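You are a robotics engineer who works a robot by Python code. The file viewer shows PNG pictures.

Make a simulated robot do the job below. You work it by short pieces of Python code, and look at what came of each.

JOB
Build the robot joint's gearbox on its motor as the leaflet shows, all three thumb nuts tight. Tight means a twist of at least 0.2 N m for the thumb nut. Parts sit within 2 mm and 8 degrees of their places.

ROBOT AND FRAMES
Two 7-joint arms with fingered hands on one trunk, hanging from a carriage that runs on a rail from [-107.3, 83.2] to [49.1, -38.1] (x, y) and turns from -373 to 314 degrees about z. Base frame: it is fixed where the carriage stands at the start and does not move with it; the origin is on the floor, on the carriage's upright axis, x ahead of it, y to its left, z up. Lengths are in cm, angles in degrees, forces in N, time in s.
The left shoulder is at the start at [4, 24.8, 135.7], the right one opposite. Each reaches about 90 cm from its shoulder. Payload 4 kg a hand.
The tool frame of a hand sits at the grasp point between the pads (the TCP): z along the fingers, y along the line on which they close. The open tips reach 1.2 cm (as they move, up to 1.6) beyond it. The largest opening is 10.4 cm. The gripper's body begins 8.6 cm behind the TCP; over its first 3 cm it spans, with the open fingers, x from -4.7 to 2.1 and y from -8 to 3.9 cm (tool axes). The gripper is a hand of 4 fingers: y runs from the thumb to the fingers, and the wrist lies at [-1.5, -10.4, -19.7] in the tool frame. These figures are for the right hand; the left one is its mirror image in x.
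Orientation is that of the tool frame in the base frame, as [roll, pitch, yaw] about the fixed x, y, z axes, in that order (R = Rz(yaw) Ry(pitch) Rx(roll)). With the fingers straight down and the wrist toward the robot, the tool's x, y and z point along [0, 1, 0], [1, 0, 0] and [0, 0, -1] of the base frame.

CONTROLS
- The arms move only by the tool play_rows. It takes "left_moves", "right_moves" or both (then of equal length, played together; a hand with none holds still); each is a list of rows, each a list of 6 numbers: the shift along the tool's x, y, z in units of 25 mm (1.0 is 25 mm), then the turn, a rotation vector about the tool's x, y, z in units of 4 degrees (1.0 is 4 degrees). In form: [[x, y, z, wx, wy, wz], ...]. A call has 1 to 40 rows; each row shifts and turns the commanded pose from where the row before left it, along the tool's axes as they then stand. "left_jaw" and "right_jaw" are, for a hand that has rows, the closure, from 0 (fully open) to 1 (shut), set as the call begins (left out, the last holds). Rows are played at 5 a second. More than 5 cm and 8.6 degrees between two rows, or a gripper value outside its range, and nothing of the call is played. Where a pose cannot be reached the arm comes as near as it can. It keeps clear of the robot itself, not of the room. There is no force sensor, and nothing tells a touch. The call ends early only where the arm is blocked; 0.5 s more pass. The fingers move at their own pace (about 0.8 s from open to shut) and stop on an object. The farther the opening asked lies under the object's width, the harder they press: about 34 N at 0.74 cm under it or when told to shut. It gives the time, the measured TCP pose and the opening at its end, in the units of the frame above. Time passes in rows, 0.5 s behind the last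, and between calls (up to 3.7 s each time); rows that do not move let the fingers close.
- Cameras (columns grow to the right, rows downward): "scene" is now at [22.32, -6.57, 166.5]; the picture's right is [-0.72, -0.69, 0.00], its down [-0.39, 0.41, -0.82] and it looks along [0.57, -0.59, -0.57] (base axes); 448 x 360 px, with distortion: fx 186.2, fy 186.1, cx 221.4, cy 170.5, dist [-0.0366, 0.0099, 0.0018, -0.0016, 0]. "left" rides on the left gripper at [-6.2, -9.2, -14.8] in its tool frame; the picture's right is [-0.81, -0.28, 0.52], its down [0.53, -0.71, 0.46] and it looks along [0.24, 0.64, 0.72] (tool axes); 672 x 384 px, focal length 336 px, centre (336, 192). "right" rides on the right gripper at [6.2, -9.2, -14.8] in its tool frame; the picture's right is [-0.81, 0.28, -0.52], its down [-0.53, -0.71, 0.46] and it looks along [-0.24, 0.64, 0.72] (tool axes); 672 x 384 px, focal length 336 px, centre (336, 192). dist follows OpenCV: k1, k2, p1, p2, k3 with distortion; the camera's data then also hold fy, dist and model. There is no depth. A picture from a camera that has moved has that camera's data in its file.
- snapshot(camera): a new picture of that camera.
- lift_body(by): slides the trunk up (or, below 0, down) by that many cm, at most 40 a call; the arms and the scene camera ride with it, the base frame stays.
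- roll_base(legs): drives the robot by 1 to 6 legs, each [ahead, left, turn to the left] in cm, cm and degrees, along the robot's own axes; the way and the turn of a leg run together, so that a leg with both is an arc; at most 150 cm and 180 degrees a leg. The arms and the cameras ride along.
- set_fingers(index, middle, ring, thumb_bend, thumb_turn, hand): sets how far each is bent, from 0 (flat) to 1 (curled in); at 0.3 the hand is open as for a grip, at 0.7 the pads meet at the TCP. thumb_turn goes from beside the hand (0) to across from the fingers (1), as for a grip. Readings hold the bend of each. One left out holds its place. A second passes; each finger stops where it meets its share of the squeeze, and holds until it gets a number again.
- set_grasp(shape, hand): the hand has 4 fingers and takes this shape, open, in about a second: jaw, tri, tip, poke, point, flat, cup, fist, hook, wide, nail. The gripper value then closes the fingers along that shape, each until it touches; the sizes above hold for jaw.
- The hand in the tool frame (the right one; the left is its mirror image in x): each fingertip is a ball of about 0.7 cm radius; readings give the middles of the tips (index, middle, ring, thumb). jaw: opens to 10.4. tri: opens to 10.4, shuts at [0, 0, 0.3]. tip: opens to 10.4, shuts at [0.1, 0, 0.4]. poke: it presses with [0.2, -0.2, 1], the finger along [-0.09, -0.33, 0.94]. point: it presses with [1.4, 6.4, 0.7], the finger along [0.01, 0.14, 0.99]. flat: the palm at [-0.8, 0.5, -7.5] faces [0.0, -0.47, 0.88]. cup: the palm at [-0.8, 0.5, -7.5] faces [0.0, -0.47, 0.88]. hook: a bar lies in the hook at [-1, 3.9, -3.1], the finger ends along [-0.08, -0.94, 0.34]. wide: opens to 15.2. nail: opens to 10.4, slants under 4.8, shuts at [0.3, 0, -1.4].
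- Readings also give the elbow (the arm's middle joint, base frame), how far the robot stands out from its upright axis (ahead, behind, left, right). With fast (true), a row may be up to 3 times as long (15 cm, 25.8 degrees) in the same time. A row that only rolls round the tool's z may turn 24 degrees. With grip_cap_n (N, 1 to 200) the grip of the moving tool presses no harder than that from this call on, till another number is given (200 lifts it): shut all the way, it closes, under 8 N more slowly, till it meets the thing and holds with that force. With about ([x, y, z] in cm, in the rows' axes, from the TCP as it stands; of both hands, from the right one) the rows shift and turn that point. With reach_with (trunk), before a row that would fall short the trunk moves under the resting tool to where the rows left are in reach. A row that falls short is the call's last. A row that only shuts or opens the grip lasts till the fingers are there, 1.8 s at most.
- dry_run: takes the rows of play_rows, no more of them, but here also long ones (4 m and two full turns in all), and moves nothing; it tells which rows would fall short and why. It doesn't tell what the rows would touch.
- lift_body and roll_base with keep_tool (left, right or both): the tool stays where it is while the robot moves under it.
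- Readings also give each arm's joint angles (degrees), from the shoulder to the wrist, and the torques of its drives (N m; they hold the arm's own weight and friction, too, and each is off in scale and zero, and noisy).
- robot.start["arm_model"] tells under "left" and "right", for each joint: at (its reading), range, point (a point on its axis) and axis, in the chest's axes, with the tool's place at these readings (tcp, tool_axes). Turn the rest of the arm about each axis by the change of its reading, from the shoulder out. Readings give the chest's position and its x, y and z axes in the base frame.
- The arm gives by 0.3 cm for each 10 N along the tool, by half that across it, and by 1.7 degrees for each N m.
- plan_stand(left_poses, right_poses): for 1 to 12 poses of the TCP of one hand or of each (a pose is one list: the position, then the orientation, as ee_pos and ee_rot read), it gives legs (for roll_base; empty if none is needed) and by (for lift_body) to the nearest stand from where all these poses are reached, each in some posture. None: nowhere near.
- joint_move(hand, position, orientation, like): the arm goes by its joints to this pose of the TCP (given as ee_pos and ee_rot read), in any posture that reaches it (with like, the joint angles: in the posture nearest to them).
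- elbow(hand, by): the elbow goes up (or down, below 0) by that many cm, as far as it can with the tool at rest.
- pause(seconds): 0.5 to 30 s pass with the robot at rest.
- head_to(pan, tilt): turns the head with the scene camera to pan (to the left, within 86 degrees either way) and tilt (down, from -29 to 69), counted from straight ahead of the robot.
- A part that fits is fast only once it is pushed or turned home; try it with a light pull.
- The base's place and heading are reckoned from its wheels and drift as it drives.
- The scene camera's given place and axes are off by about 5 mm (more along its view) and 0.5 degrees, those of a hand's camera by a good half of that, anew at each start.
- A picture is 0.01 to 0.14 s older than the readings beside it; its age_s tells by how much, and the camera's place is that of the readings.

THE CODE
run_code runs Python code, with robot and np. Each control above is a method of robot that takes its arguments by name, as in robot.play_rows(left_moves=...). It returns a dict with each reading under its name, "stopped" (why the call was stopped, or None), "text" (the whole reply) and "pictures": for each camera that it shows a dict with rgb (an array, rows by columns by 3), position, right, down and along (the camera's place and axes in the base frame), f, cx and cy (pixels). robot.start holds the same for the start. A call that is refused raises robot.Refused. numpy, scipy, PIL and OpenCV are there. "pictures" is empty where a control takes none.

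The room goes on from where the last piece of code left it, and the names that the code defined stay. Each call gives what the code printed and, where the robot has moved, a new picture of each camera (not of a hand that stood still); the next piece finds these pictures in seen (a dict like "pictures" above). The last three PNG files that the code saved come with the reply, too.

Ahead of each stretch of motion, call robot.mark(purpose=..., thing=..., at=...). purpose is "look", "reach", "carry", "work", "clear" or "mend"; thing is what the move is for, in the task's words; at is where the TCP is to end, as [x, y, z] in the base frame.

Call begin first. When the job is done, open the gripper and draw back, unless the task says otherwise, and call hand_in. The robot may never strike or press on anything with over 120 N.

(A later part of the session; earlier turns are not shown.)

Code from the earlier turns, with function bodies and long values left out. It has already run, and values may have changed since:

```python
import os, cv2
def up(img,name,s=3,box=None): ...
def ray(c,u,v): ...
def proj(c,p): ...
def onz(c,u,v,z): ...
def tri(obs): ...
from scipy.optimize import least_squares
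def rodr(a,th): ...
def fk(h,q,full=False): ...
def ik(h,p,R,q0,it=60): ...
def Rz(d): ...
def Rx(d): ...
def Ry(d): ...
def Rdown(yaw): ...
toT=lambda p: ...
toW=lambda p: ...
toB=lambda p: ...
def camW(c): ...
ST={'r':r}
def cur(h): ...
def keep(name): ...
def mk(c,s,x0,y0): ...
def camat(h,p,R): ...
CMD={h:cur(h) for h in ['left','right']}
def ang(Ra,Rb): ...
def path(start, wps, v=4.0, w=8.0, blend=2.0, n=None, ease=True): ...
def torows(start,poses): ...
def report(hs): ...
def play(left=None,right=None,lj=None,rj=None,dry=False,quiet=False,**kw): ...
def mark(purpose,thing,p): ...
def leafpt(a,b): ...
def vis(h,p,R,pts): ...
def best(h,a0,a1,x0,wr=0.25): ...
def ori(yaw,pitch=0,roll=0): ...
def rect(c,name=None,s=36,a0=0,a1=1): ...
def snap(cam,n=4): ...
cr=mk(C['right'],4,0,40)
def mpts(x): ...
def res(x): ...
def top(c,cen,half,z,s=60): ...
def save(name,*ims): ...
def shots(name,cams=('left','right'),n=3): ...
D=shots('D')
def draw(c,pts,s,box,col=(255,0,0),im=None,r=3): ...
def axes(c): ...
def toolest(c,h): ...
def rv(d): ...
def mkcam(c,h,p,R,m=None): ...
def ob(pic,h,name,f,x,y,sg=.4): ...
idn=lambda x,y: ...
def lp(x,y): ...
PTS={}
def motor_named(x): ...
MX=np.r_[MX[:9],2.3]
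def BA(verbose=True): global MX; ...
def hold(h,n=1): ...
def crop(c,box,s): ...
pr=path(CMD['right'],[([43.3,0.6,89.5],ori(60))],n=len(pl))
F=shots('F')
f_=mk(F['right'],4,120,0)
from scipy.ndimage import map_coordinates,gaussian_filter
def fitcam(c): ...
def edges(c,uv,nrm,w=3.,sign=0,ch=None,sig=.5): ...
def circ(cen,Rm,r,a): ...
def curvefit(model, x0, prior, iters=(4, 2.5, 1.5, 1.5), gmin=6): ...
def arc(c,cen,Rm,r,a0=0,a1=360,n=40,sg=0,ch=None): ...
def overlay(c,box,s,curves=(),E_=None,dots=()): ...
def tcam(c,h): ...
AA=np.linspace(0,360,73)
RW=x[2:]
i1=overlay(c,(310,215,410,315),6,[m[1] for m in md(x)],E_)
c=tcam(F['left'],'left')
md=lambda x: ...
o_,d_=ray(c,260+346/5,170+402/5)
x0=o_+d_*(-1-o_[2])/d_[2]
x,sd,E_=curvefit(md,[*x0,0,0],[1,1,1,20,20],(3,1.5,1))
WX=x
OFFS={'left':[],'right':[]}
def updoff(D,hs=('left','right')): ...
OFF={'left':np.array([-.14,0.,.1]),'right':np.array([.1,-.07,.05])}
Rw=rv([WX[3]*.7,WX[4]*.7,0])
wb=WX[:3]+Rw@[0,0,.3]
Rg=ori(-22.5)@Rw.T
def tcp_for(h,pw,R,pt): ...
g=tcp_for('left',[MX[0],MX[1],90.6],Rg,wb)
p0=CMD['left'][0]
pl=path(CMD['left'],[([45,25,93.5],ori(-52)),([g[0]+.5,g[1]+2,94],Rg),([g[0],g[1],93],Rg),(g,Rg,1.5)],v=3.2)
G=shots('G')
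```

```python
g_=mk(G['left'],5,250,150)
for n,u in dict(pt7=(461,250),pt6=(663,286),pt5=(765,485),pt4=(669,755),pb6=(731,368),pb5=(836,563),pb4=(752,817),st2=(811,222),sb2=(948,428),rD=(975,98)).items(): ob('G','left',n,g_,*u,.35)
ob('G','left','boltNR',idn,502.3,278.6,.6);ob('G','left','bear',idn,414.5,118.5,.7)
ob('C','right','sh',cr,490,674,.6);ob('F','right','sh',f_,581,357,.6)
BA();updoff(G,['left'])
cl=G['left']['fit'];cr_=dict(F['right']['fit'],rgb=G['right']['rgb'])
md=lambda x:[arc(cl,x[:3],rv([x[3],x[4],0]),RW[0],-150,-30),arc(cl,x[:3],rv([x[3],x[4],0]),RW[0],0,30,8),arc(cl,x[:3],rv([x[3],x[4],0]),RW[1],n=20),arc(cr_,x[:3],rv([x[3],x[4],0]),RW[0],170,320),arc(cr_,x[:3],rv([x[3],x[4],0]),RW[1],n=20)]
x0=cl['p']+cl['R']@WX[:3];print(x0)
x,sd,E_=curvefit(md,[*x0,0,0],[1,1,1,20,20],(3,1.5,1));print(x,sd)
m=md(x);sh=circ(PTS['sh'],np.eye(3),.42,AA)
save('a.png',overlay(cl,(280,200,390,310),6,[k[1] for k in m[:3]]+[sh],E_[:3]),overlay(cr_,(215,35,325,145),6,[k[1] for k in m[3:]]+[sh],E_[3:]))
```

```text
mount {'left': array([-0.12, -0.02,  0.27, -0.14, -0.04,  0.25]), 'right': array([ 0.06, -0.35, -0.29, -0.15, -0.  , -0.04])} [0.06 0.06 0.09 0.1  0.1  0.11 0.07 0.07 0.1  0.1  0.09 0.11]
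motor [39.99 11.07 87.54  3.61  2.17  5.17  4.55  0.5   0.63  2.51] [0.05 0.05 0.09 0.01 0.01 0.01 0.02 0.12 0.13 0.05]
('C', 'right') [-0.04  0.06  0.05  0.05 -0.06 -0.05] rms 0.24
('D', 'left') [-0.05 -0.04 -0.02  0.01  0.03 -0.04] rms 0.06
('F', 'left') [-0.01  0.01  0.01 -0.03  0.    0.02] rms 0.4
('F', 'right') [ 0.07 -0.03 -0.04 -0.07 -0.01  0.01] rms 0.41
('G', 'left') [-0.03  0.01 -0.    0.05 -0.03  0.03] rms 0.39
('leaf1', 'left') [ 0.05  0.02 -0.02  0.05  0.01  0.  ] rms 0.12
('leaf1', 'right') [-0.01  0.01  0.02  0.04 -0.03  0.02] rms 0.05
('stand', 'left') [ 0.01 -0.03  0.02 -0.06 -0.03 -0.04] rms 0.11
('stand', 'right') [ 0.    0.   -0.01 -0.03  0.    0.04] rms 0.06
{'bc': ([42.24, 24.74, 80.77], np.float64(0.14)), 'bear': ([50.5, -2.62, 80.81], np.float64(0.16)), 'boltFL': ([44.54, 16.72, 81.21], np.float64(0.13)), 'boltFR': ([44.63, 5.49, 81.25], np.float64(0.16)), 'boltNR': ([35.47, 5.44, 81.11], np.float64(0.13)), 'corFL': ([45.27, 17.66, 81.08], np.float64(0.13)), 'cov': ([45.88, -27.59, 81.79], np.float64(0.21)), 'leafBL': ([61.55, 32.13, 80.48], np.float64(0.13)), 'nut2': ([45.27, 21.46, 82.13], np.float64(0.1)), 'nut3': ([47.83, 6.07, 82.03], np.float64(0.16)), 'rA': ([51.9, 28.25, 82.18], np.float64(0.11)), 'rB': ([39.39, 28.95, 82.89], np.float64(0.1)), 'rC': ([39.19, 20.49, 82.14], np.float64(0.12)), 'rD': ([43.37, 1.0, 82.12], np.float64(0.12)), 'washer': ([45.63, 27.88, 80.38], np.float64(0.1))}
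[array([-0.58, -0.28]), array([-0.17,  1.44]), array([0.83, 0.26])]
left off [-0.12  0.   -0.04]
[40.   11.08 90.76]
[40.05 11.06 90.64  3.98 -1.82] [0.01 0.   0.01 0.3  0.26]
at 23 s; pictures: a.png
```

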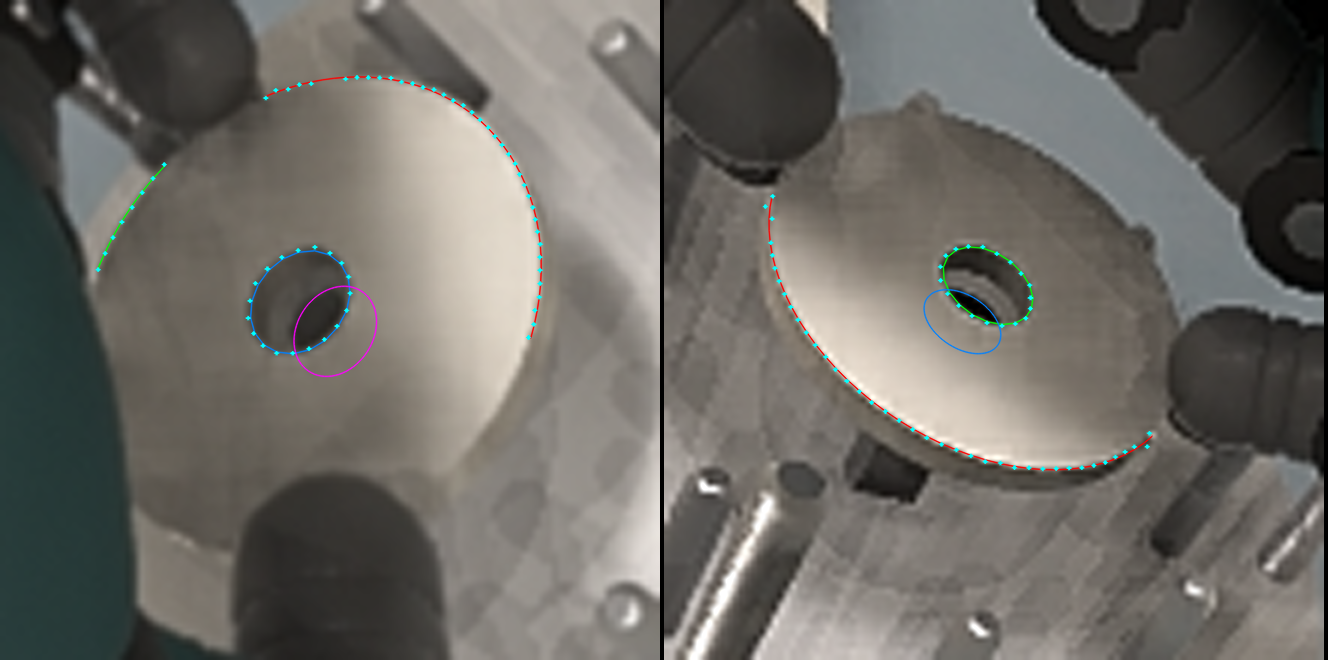

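```python
p0,R=CMD['left']
pl=path(CMD['left'],[(p0+[-.06,0,-.1],None,.2),(p0+[-.06,0,-1.25],None,.4)],blend=.5)
play(left=pl);print(ST['r']['left_fingertips'])
H=shots('H');save('a.png',crop(H['left'],(280,200,390,310),5),crop(H['right'],(205,45,315,155),5))
```

```text
left at [40.09 11.32 88.68] err [-0.09  0.11  0.  ] rot err [ 0.   -0.03 -0.37] w 3.64 q [-5.8, 30.4, -32.4, 119.9, 11.2, -60.1, 21.3]
[[-0.2, 2.57, -1.31], [0.94, -0.28, -5.63], [2.52, -0.48, -6.38], [-0.26, -2.73, -1.59]]
at 25 s; pictures: scene, left, a.png
```

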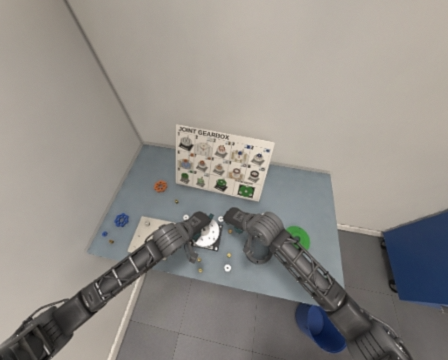

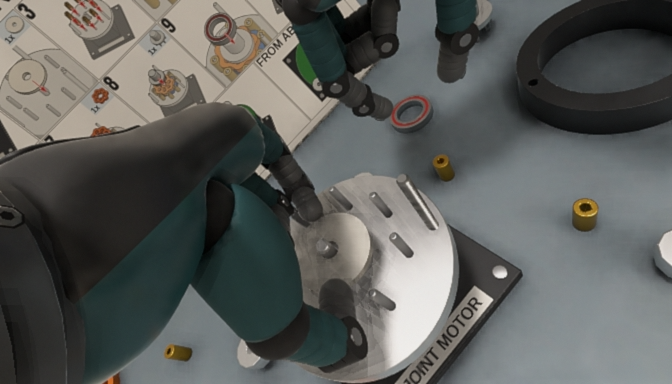

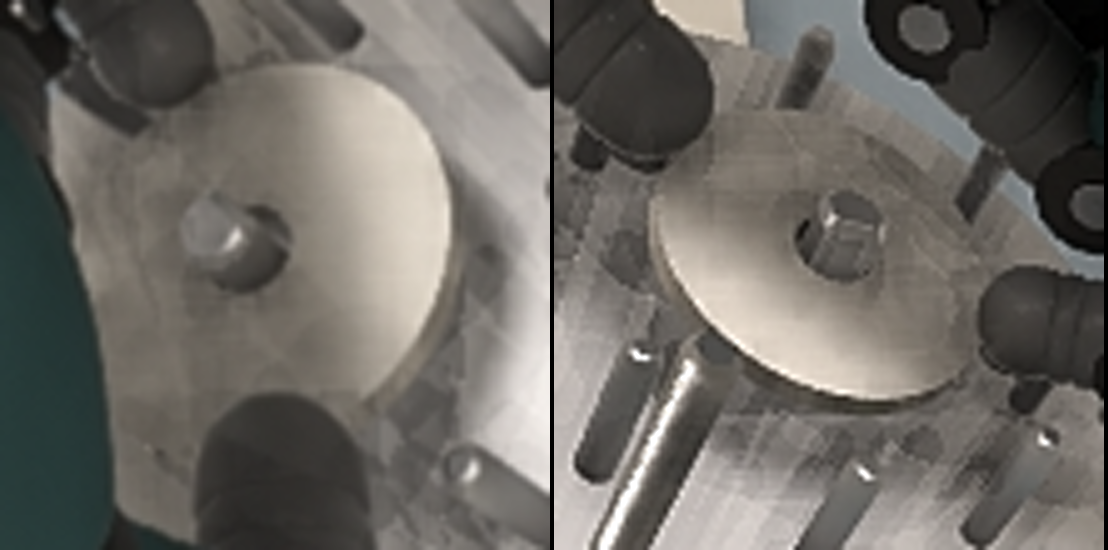

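```python
p0,R=CMD['left']
mark('clear','white washer',[39.4,28.9,90])
play(left=hold('left'),lj=.5,quiet=True)
pl=path(CMD['left'],[(p0+[0,0,3],None,2),(p0+[0,2,6],None),([39.4,24,94],ori(-55)),([39.5,28.9,90],ori(-70))],v=3.5)
play(left=pl)
ST['r']=robot.set_grasp(shape='tip',hand='left')
mark('reach','roller',[43.37,1,81.9])
Rg=ori(60);g=tcp_for('right',[43.37,1.0,81.55],Rg,[0,-.05,.39])
pr=path(CMD['right'],[(g+[0,0,3],Rg),(g,Rg,1.5)],v=2.5)
play(right=pr,left=hold('left'),lj=.72);print(ST['r']['right_fingertips'])
I=shots('I')
def tipcurves(c,src,idx=(0,3),r=.7):
    out=[]
    for j in idx:
        t=fitcam(src)['p']+fitcam(src)['R']@src['tips'][j];d=t-c['position'];d/=np.linalg.norm(d)
        a=np.cross(d,[0,0,1.]);a/=np.linalg.norm(a);out.append(circ(t,np.c_[a,np.cross(d,a),d],r,AA))
    return out
c=fitcam(I['right'])
save('a.png',overlay(c,(270,190,400,330),6,tipcurves(c,I['right'])+[circ(PTS['rD'],np.eye(3),.6,AA)]),crop(I['left'],(280,0,430,140),6))
```

```text
left at [39.47 28.92 90.17] err [-0.03  0.02  0.17] rot err [-0.22  0.03  0.  ] w 5.16 q [-1.6, 62.7, -24.5, 108.5, 85.7, -51.6, -55.7]
left at [39.45 28.91 90.18] err [-0.05  0.01  0.18] rot err [-0.13  0.06  0.1 ] w 2.96 q [-1.6, 62.7, -24.5, 108.6, 85.5, -51.7, -55.4]
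right at [43.39  1.04 81.97] err [ 0.09 -0.07  0.08] rot err [-0.  0. -0.] w 2.85 q [19.9, 22.1, -55.2, 91.4, 36.4, -49.4, -12.6]
[[-0.03, 2.2, 0.39], [-0.91, -0.36, -4.72], [-2.49, -0.69, -5.53], [0.01, -2.3, 0.38]]
at 32 s; pictures: scene, right, left, a.png
```

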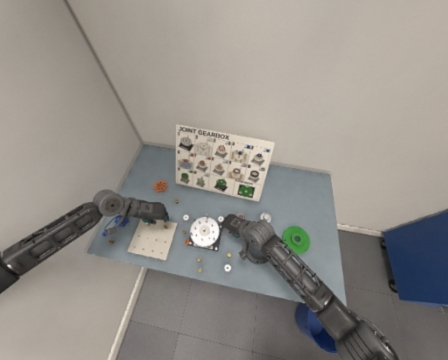

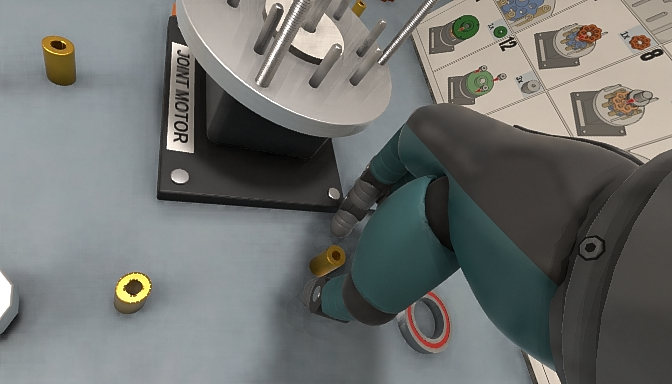

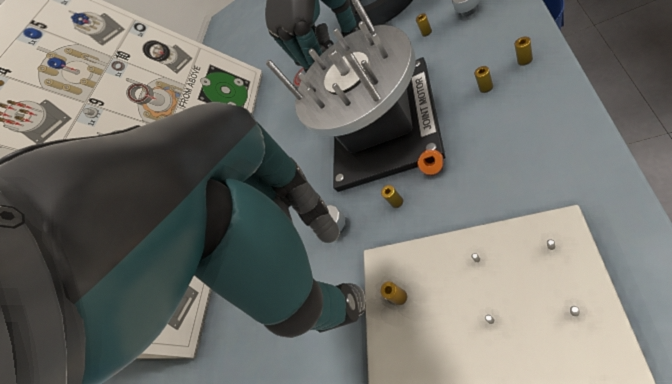

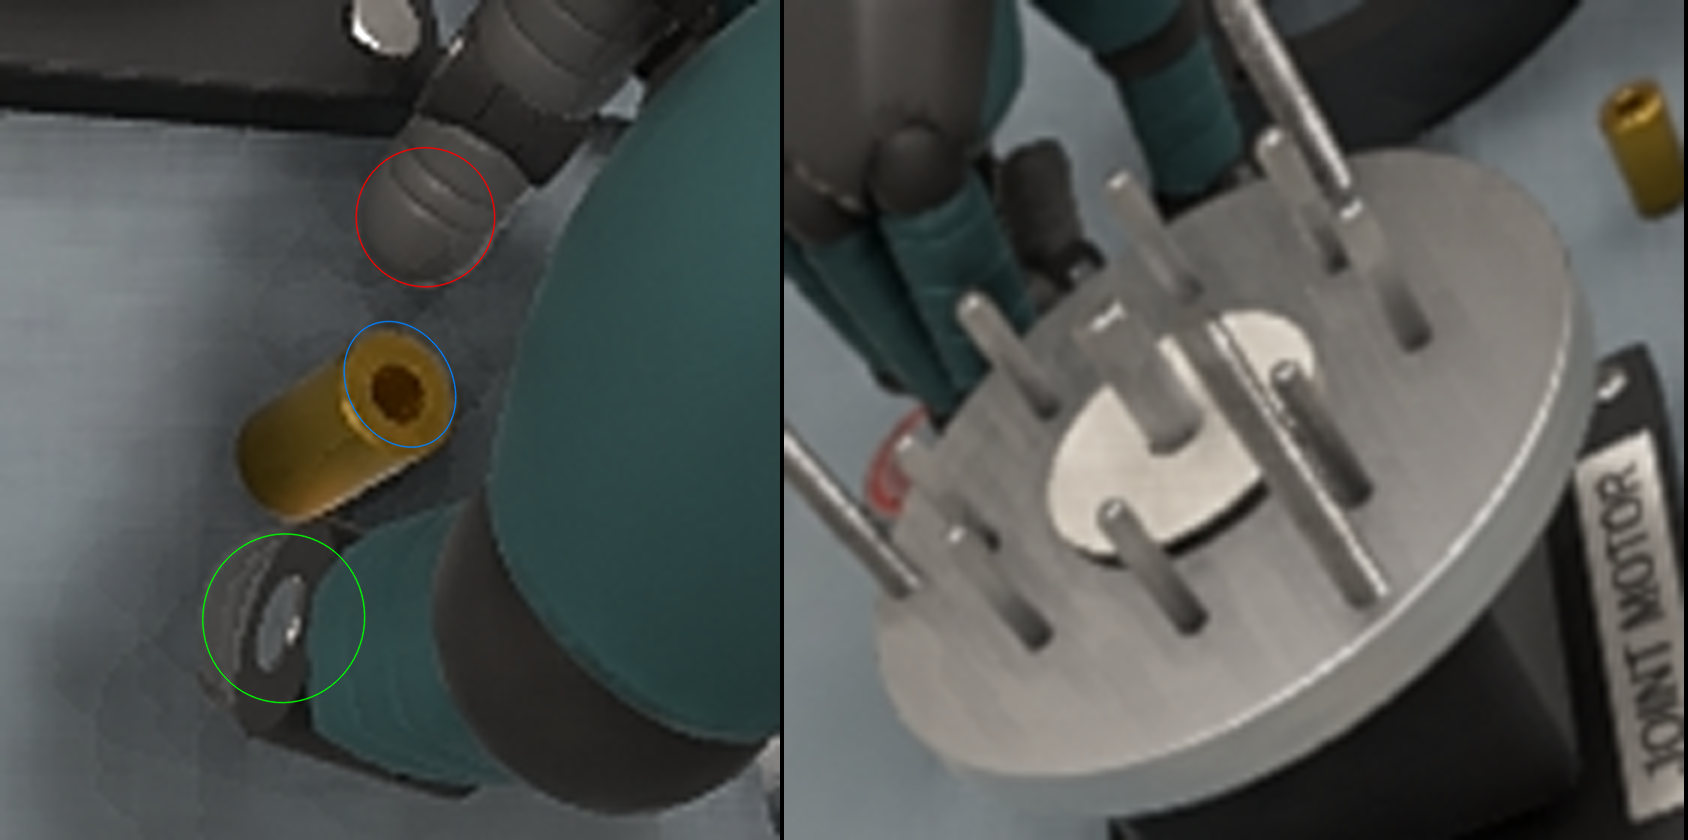

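```python
def cylcurves(c,topc,Rm,r,L,rh=None,top=True,bot=True,side=(.1,.9),ch=None,n=12,skip=None):
    # Rm z-axis points from bottom to top
    topc=np.array(topc,float);v=Rm.T@(c['position']-topc);a0=np.degrees(np.arctan2(v[1],v[0]));da=np.degrees(np.arccos(min(r/np.hypot(*v[:2]),1)))
    out=[];ax=Rm[:,2]
    if top: out.append(arc(c,topc,Rm,r,a0+da,a0+360-da,n,0,ch))
    if rh: out.append(arc(c,topc,Rm,rh,0,330,n,0,ch))
    if bot: out.append(arc(c,topc-ax*L,Rm,r,a0-da,a0+da,n,0,ch))
    if side:
        for s in (1,-1):
            e=circ(topc,Rm,r,np.array([a0+s*da]))[0];t=np.linspace(*side,n)[:,None]*L
            out.append((c,e-t*ax,e-(t+.01)*ax,0,ch))
    return out
YEL=[.5,.3,-.8]
c=fitcam(I['right'])
md=lambda x:cylcurves(c,[x[0],x[1],82.12],np.eye(3),x[2],x[3],x[4])
x,sd,E_=curvefit(md,[*PTS['rD'][:2],.6,2.1,.25],[1]*5,(2.5,1.5,1));print(x,sd, c['R'].T@(np.array([x[0],x[1],82.12])-c['p']))
i1=overlay(c,(295,230,365,300),8,[k[1] for k in md(x)],E_)
play(right=hold('right'),rj=1,grip_cap_n=7);print(ST['r']['right_fingertips'])
mark('carry','roller',[42.6,8.5,90])
p0,R=CMD['right']
play(right=path(CMD['right'],[(p0+[0,0,2],None,1),(p0+[0,0,8],None)],v=2.5));print(ST['r']['right_fingertips'])
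J=shots('J')
c=fitcam(J['right'])
save('a.png',i1,overlay(c,(285,215,375,305),8,tipcurves(c,J['right'])))
```

```text
[43.34  0.89  0.6   2.08  0.28] [0.01 0.01 0.   0.03 0.01] [-0.12 -0.13 -0.19]
right at [43.4   1.02 81.97] err [ 0.1  -0.1   0.08] rot err [-0.   0.  -0.1] w 0.73 q [19.9, 22.1, -55.2, 91.4, 36.4, -49.4, -12.5]
[[0.12, 0.95, 0.4], [-0.89, -0.46, -5.19], [-2.55, -0.76, -6.01], [0.01, -1.09, 0.16]]
right at [43.34  1.01 90.1 ] err [ 0.04 -0.11  0.21] rot err [-0.   0.  -0.1] w 0.74 q [22.4, 24.6, -52.7, 103.2, 37.2, -60.2, -7.3]
[[0.18, 0.98, 0.35], [-0.93, -0.31, -5.46], [-2.51, -0.56, -6.06], [0.01, -1.19, 0.38]]
at 35 s; pictures: scene, right, a.png
```

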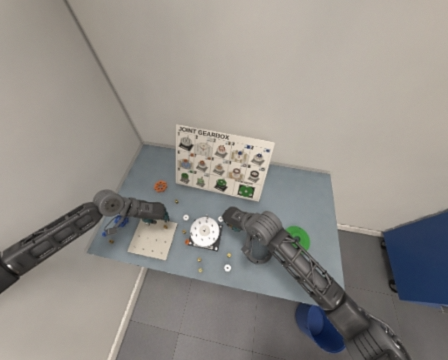

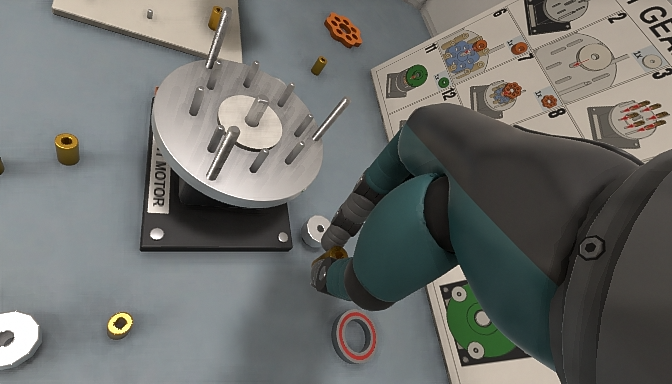

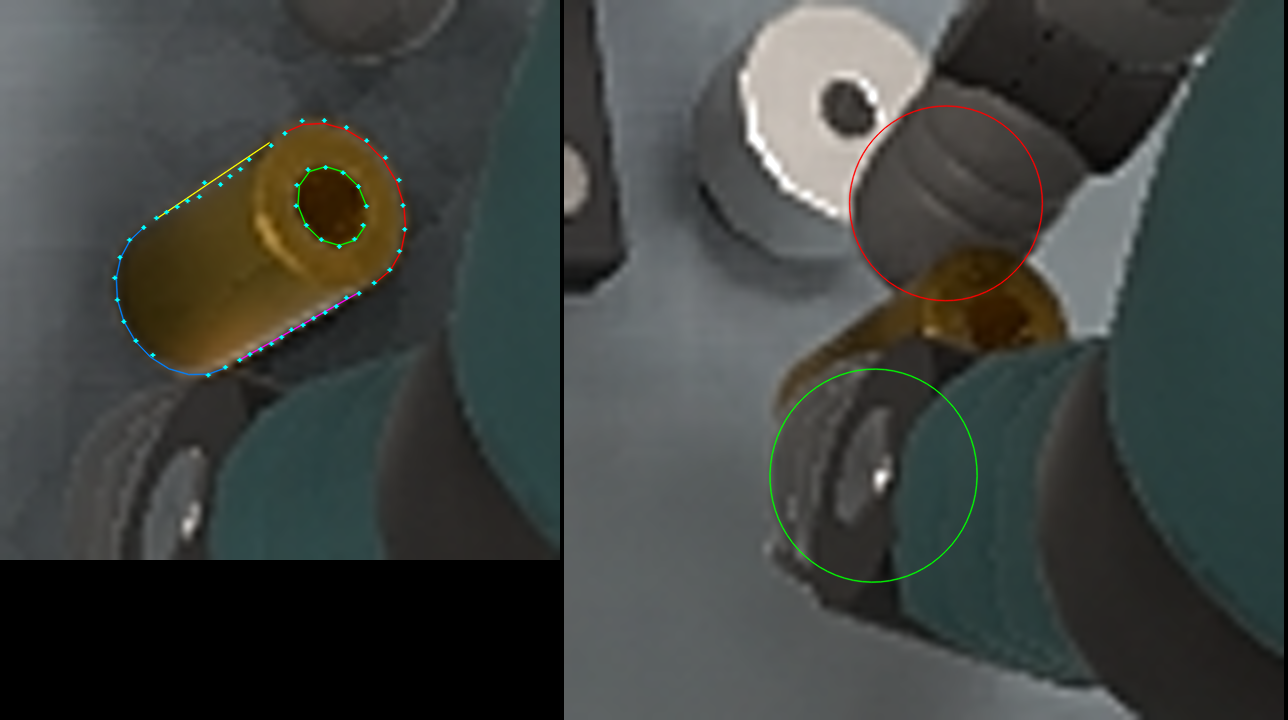

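```python
updoff(I);updoff(J,['right'])
def pin(k): return PTS['pt%d'%k].copy()
Rg=ori(5);g=tcp_for('right',pin(7)+[0,0,.7],Rg,[-.1,-.1,1.89])
p0=CMD['right'][0]
pr=path(CMD['right'],[([43,2.5,94.5],ori(42)),([g[0],g[1]-.5,95],ori(10)),(g,Rg,1.5)],v=3)
play(right=pr);print(ST['r']['right_fingertips'])
K=shots('K',n=5)
cl,cr_=fitcam(K['left']),fitcam(K['right'])
def around(c,p,hw,hh=None):
    u,v=proj(c,p)[0].round().astype(int);hh=hh or hw
    u=int(np.clip(u,hw,672-hw));v=int(np.clip(v,hh,384-hh));return (u-hw,v-hh,u+hw,v+hh)
pc=[circ(pin(k),np.eye(3),.22,AA) for k in range(8)]
save('a.png',overlay(cl,around(cl,pin(7),55),7,pc),overlay(cr_,around(cr_,pin(7),55),7,pc))
```

```text
left off [-0.07  0.05  0.22]
right off [ 0.   -0.05  0.04]
right off [ 0.08 -0.11  0.14]
right at [42.63  8.7  92.09] err [ 0.06 -0.02 -0.16] rot err [-0.01  0.1   0.1 ] w 0.91 q [13.9, 0.6, -55.2, 99.5, -16.5, -83.2, 50.2]
[[0.12, 0.86, 0.4], [-0.93, -0.31, -5.46], [-2.51, -0.56, -6.06], [0.23, -1.16, 0.24]]
at 38 s; pictures: scene, right, a.png
```

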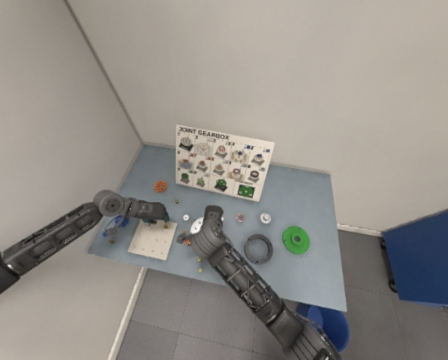

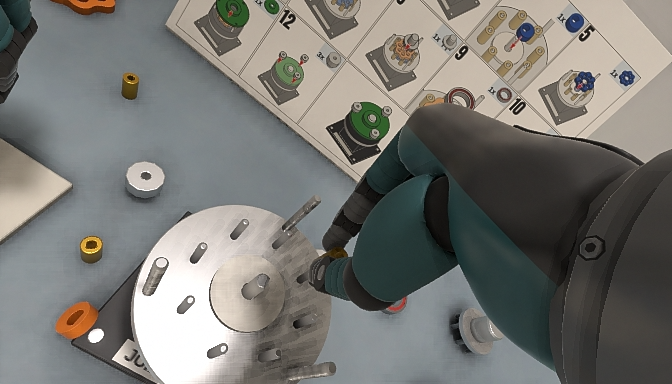

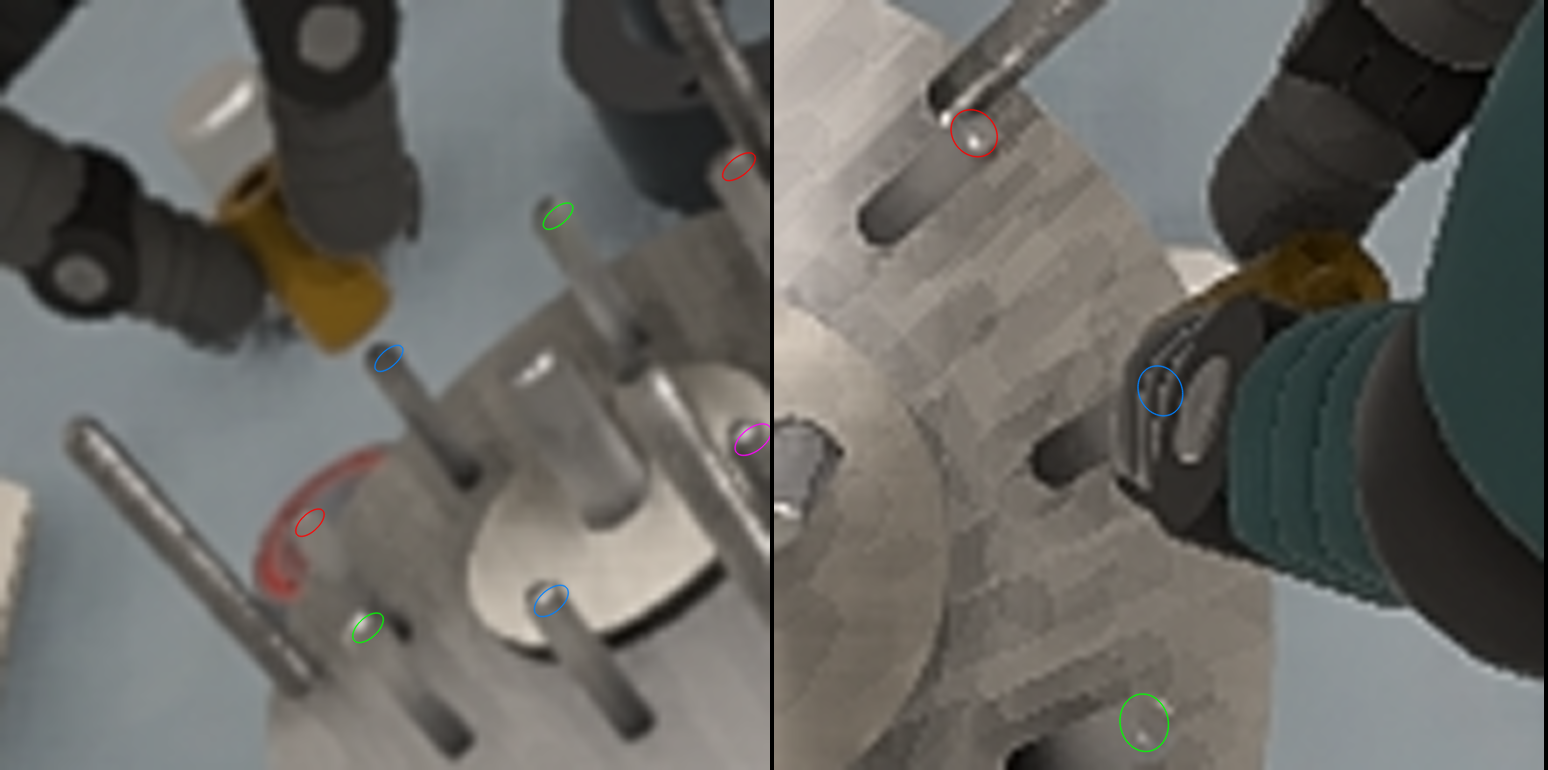

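```python
I3=np.eye(3)
def motorcurves(c,pins=range(8),studs=range(3),rim=(0,360),RP=.23,RS=.27):
    out=[]
    for k in pins: out+=cylcurves(c,PTS['pt%d'%k],I3,RP,MX[4],top=False,side=(.15,.9),n=6)
    for k in studs: out+=cylcurves(c,PTS['st%d'%k],I3,RS,MX[6],side=(.1,.9),n=8)
    if rim: out.append(arc(c,[MX[0],MX[1],MX[2]],I3,RPL,*rim,n=60))
    return out
def movecam(c,x):
    p=c['p']+x[:3];R=rv(x[3:6])@c['R'];return mkcam(c,c['hand'],p,R)
RPL=5.8
c=F['right']['fit']
def md(x):
    global RPL
    RPL=x[0];return motorcurves(c,RP=x[1],RS=x[2])
x,sd,E_=curvefit(md,[5.8,.23,.27],[1,1,1],(3,2,1.2));print(x,sd);RPL,RPIN,RSTUD=x
i1=overlay(c,(145,0,365,210),4,[],E_)
save('a.png',i1,np.vstack([crop(J['right'],(295,235,365,305),6),crop(K['right'],(295,235,365,305),6)]))
```

```text
[5.79 0.25 0.29] [0.01 0.   0.  ]
at 38 s; pictures: a.png
```

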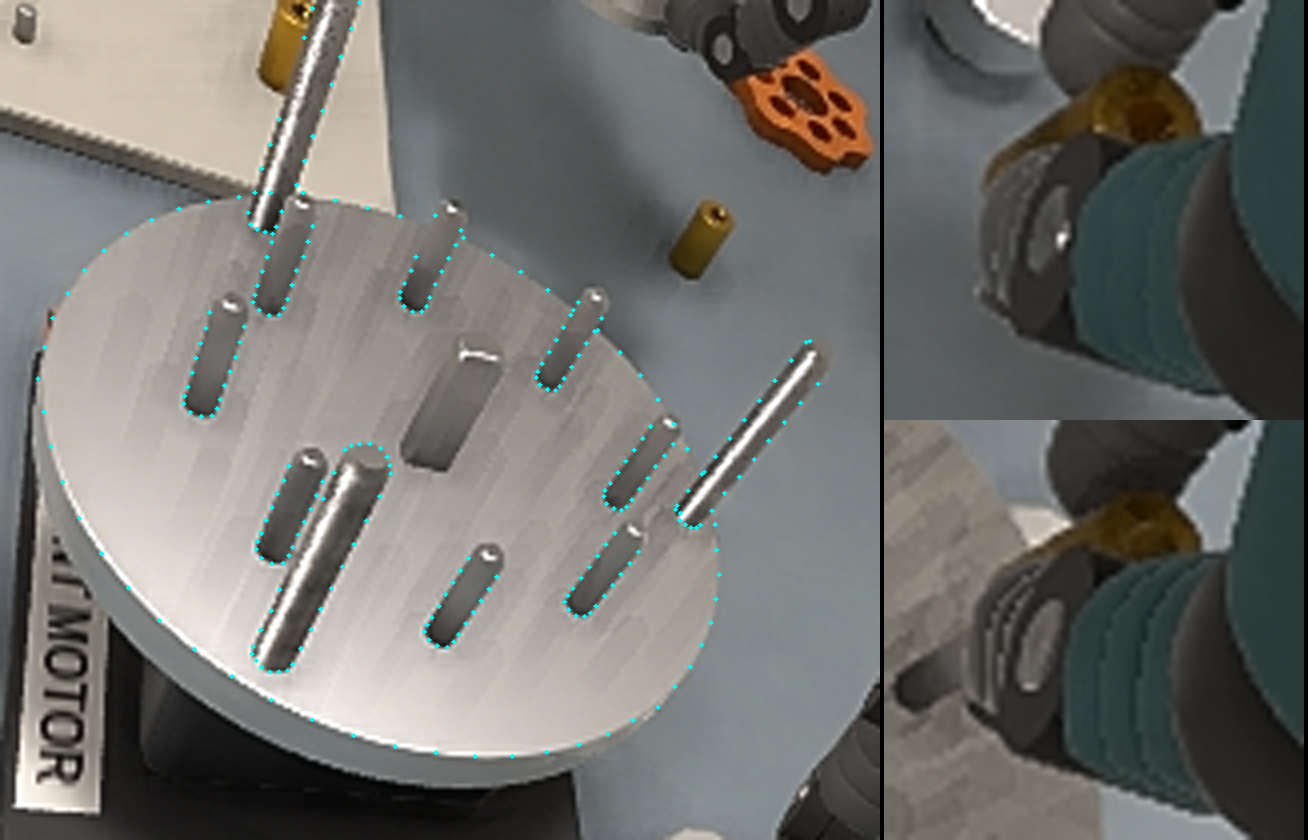

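```python
def register(c,pins=range(8),studs=range(3),rim=(0,360),extra=None,iters=(3,2,1.2)):
    c0=fitcam(c)
    def base(cc):
        return motorcurves(cc,pins,studs,rim,RPIN,RSTUD)+(extra(cc) if extra else [])
    cv=base(c0);P_=np.vstack([k[1] for k in cv]);Q_=np.vstack([k[2] for k in cv])
    uv=proj(c0,P_);ok=(uv[:,0]>4)&(uv[:,0]<668)&(uv[:,1]>4)&(uv[:,1]<380)
    P_,Q_=P_[ok],Q_[ok]
    x,sd,E_=curvefit(lambda x:[(movecam(c0,x),P_,Q_,0,None)],np.zeros(6),[.07]*3+[.15]*3,iters,gmin=5)
    cc=movecam(c0,x);e,n,ok=E_[0];d=((proj(cc,P_)-e)*n).sum(1)
    E_=[(e,n,ok&(abs(d)<.6))]
    print('reg',c['hand'],x,'inl',E_[0][2].sum(),'/',len(d),'off',cc['p']-c['cmd'][0])
    return cc,E_
cl,El=register(K['left']);cr_,Er=register(K['right'])
RR,RL,RH=.6,2.08,.28
def rollercurves(co,cw,x):
    Rm=rv([x[3],x[4],0]);tp=x[:3]+Rm[:,2]*RL;out=[]
    if co is not None:
        out+=cylcurves(co,tp,Rm,RR,RL,top=False,side=(.72,.95),n=8,ch=YEL)
    if cw is not None:
        v=Rm.T@(cw['position']-tp);a0=np.degrees(np.arctan2(v[1],v[0]));s=-1 if cw['hand']=='right' else 1
        out.append(arc(cw,tp,Rm,RR,a0+s*105,a0+s*200,12,0,YEL))
        k=cylcurves(cw,tp,Rm,RR,RL,top=False,bot=False,side=(.25,.55),n=6,ch=YEL);out.append(k[1] if s<0 else k[0])
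    return out
x0=cr_['p']+cr_['R']@[-.1,-.1,1.89]
x,sd,E_=curvefit(lambda x:rollercurves(cl,cr_,x),[*x0,0,0],[.3,.3,.2,6,6],(3,2,1.2),gmin=3);print(x,sd,'vs pin',x[:3]-pin(7), 'tool',cr_['R'].T@(x[:3]-cr_['p']))
def rollerlines(c,x):
    Rm=rv([x[3],x[4],0]);return [k[1] for k in cylcurves(c,x[:3]+Rm[:,2]*RL,Rm,RR,RL,RH,side=(0,1),n=20)]
save('a.png',overlay(cl,around(cl,pin(7),45),8,rollerlines(cl,x),E_[:3]+El),overlay(cr_,around(cr_,pin(7),45),8,rollerlines(cr_,x),E_[3:]+Er))
```

```text
reg left [-0.09  0.03 -0.01  0.09  0.04 -0.04] inl 186 / 286 off [-0.18  0.11  0.21]
reg right [-0.    0.05  0.05  0.02 -0.02 -0.07] inl 256 / 288 off [ 0.09  0.08 -0.05]
[42.56  8.45 90.38 -2.06 -1.87] [0.03 0.05 0.03 1.86 1.08] vs pin [-0.01 -0.09  0.67] tool [-0.34 -0.12  1.82]
at 38 s; pictures: a.png
```

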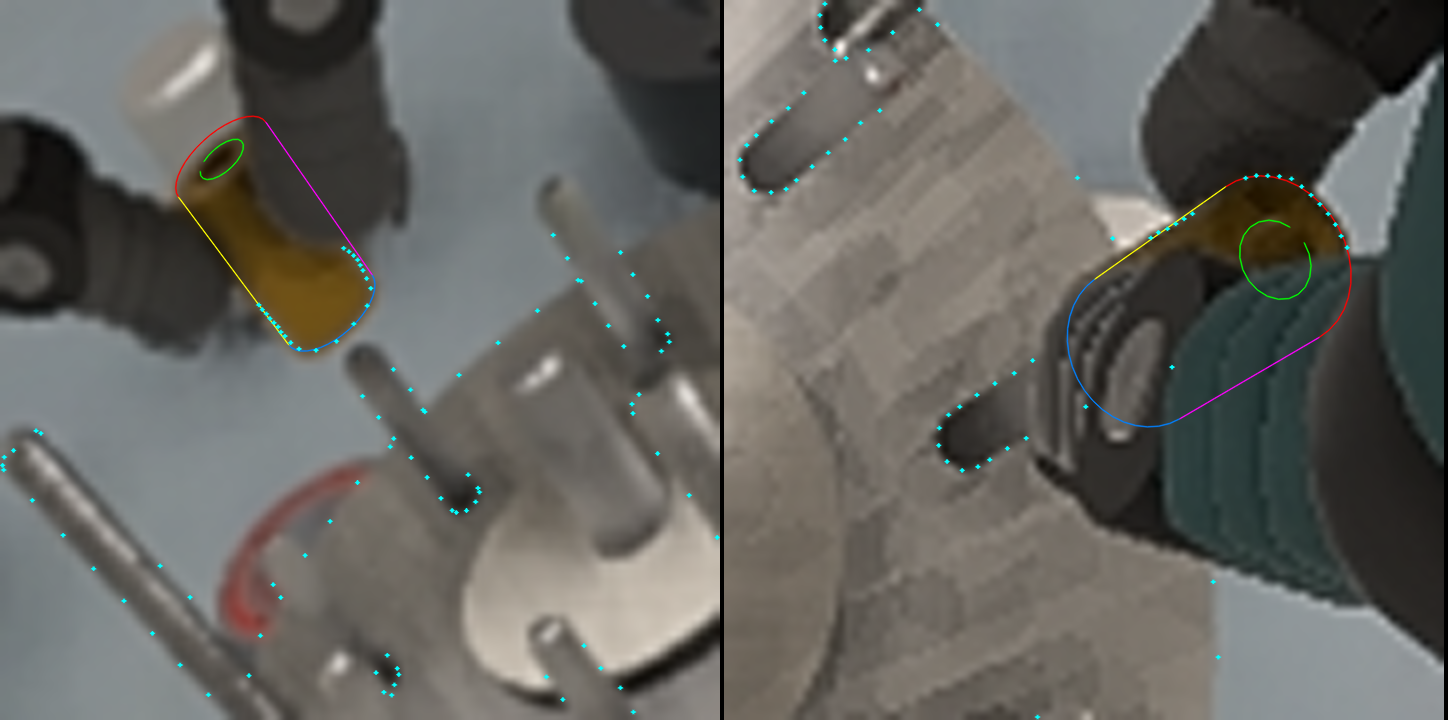

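```python
def insert(h,dxy,dz,gap,v=.45):
    p0,R=CMD[h];d=np.array([dxy[0],dxy[1],0.])
    return path(CMD[h],[(p0+d-[0,0,max(gap-.35,.02)],None,.25),(p0+d-[0,0,dz],None,v)],blend=.6)
play(right=insert('right',[0.01,.09],2.1,.67));print(ST['r']['right_fingertips'])
L1=shots('L1');cl=dict(cl,rgb=L1['left']['rgb']);c2=fitcam(L1['right'])
save('a.png',crop(cl,around(cl,pin(7),45),7),crop(c2,around(c2,pin(7),45),7))
```

```text
right at [42.43  8.64 90.12] err [-0.14 -0.17 -0.03] rot err [-0.   0.   0.2] w 0.94 q [13.2, 0.9, -55.5, 97.1, -17.2, -80.3, 51.3]
[[0.12, 0.86, 0.4], [-0.93, -0.31, -5.46], [-2.51, -0.56, -6.06], [-0.01, -1.12, 0.11]]
at 40 s; pictures: scene, right, a.png
```

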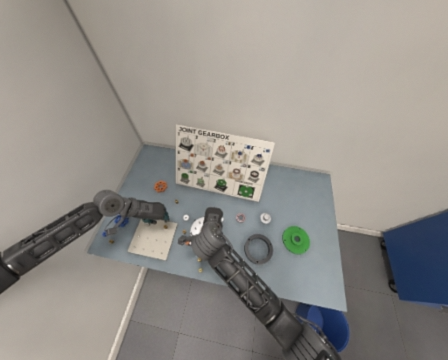

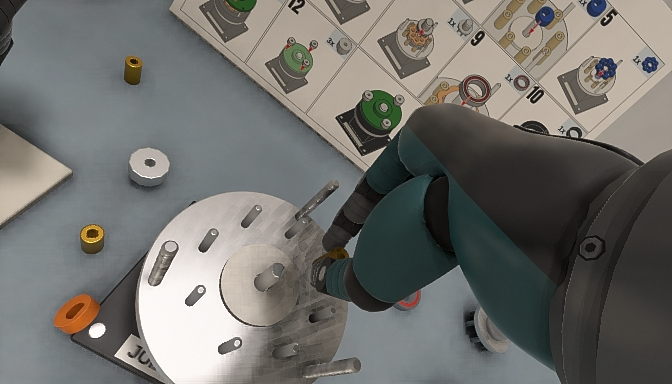

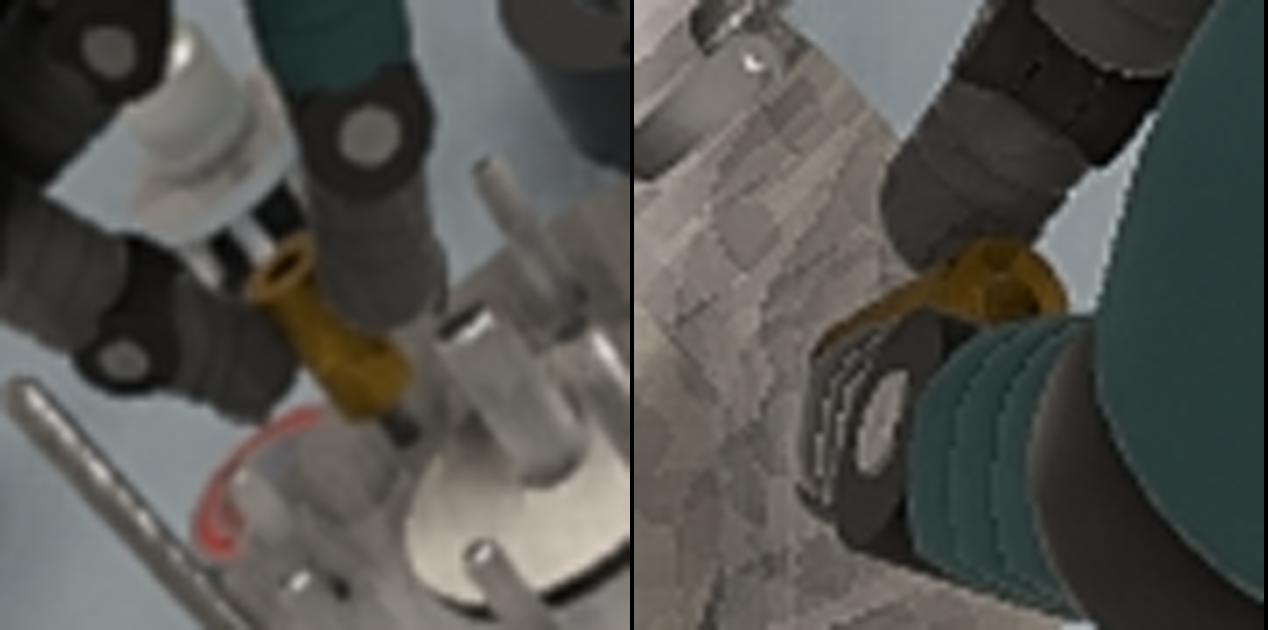

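```python
def findroller(c,xy,zt=82.12,iters=(4,2.5,1.2),show=None):
    md=lambda x:cylcurves(c,[x[0],x[1],zt],I3,RR,RL,RH,ch=None)
    x,sd,E_=curvefit(md,xy[:2],[1,1],iters,gmin=4)
    if show is not None: show.append(overlay(c,around(c,[x[0],x[1],zt-1],32),6,[k[1] for k in md(x)],E_))
    return np.array([x[0],x[1],zt])
ims=[];c=F['right']['fit']
PTS['rE']=findroller(c,onz(c,122,309,82.12),show=ims);PTS['rF']=findroller(c,onz(c,68,129,82.12),show=ims)
PTS['rG']=findroller(cl,onz(cl,525,42,82.12),show=ims);rb=findroller(cl,PTS['rB'],82.86,show=ims)
print(PTS['rE'],PTS['rF'],PTS['rG'],rb,PTS['rB'],findroller(cl,PTS['rF']),findroller(cl,PTS['rC']))
save('b.png',*ims)
OFF['left']=np.array([-.16,.08,.15]);OFF['right']=np.array([.06,-.04,.04])
mark('clear','roller',PTS['rE']+[0,0,7.5])
play(right=hold('right'),rj=.77,quiet=True)
p0,R=CMD['right']
pr=path(CMD['right'],[(p0+[0,0,2.5],None,2),(p0+[-.5,-1,4.5],None),([36,2.5,94],ori(38)),([PTS['rE'][0],PTS['rE'][1],89.5],ori(48))],v=3)
GP=np.array([0.0,-.08,-.2])  # roller top in the tool frame
Rg=ori(-70);g=tcp_for('left',rb,Rg,GP)
pl=path(CMD['left'],[(g+[0,0,3],Rg),(g,Rg,1.2)],v=1.5,n=len(pr))
mark('reach','roller',g)
play(left=pl,right=pr)
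M=shots('M');ims=[]
c=fitcam(M['left']);t=findroller(c,rb,82.86,show=ims);print('in tool',c['R'].T@(t-c['p']),ST['r']['left_fingertips'])
save('a.png',overlay(c,around(c,t,60),6,tipcurves(c,M['left'])),ims[0],crop(M['right'],around(fitcam(M['right']),pin(7),50),6))
```

```text
[33.89 -0.34 82.12] [29.86 11.1  82.12] [26.23  9.72 82.12] [39.39 28.96 82.86] [39.39 28.95 82.89] [29.78 11.19 82.12] [39.2  20.51 82.12]
left at [39.41 28.85 82.62] err [-0.16  0.05  0.11] rot err [-0.03  0.09  0.1 ] w 3.0 q [-0.2, 54.2, -29.1, 97.1, 83.3, -49.4, -64.2]
right at [33.84 -0.41 89.45] err [-0.05 -0.07 -0.05] rot err [ 0.07 -0.07  0.2 ] w 2.5 q [9.3, 31.8, -56.2, 120.2, 15.7, -61.4, 15.6]
in tool [-0.05  0.07 -0.17] [[-0.04, 2.24, 0.42], [0.92, -0.42, -4.78], [2.5, -0.67, -5.46], [-0.08, -2.22, 0.3]]
at 44 s; pictures: scene, right, left, b.png, a.png
```

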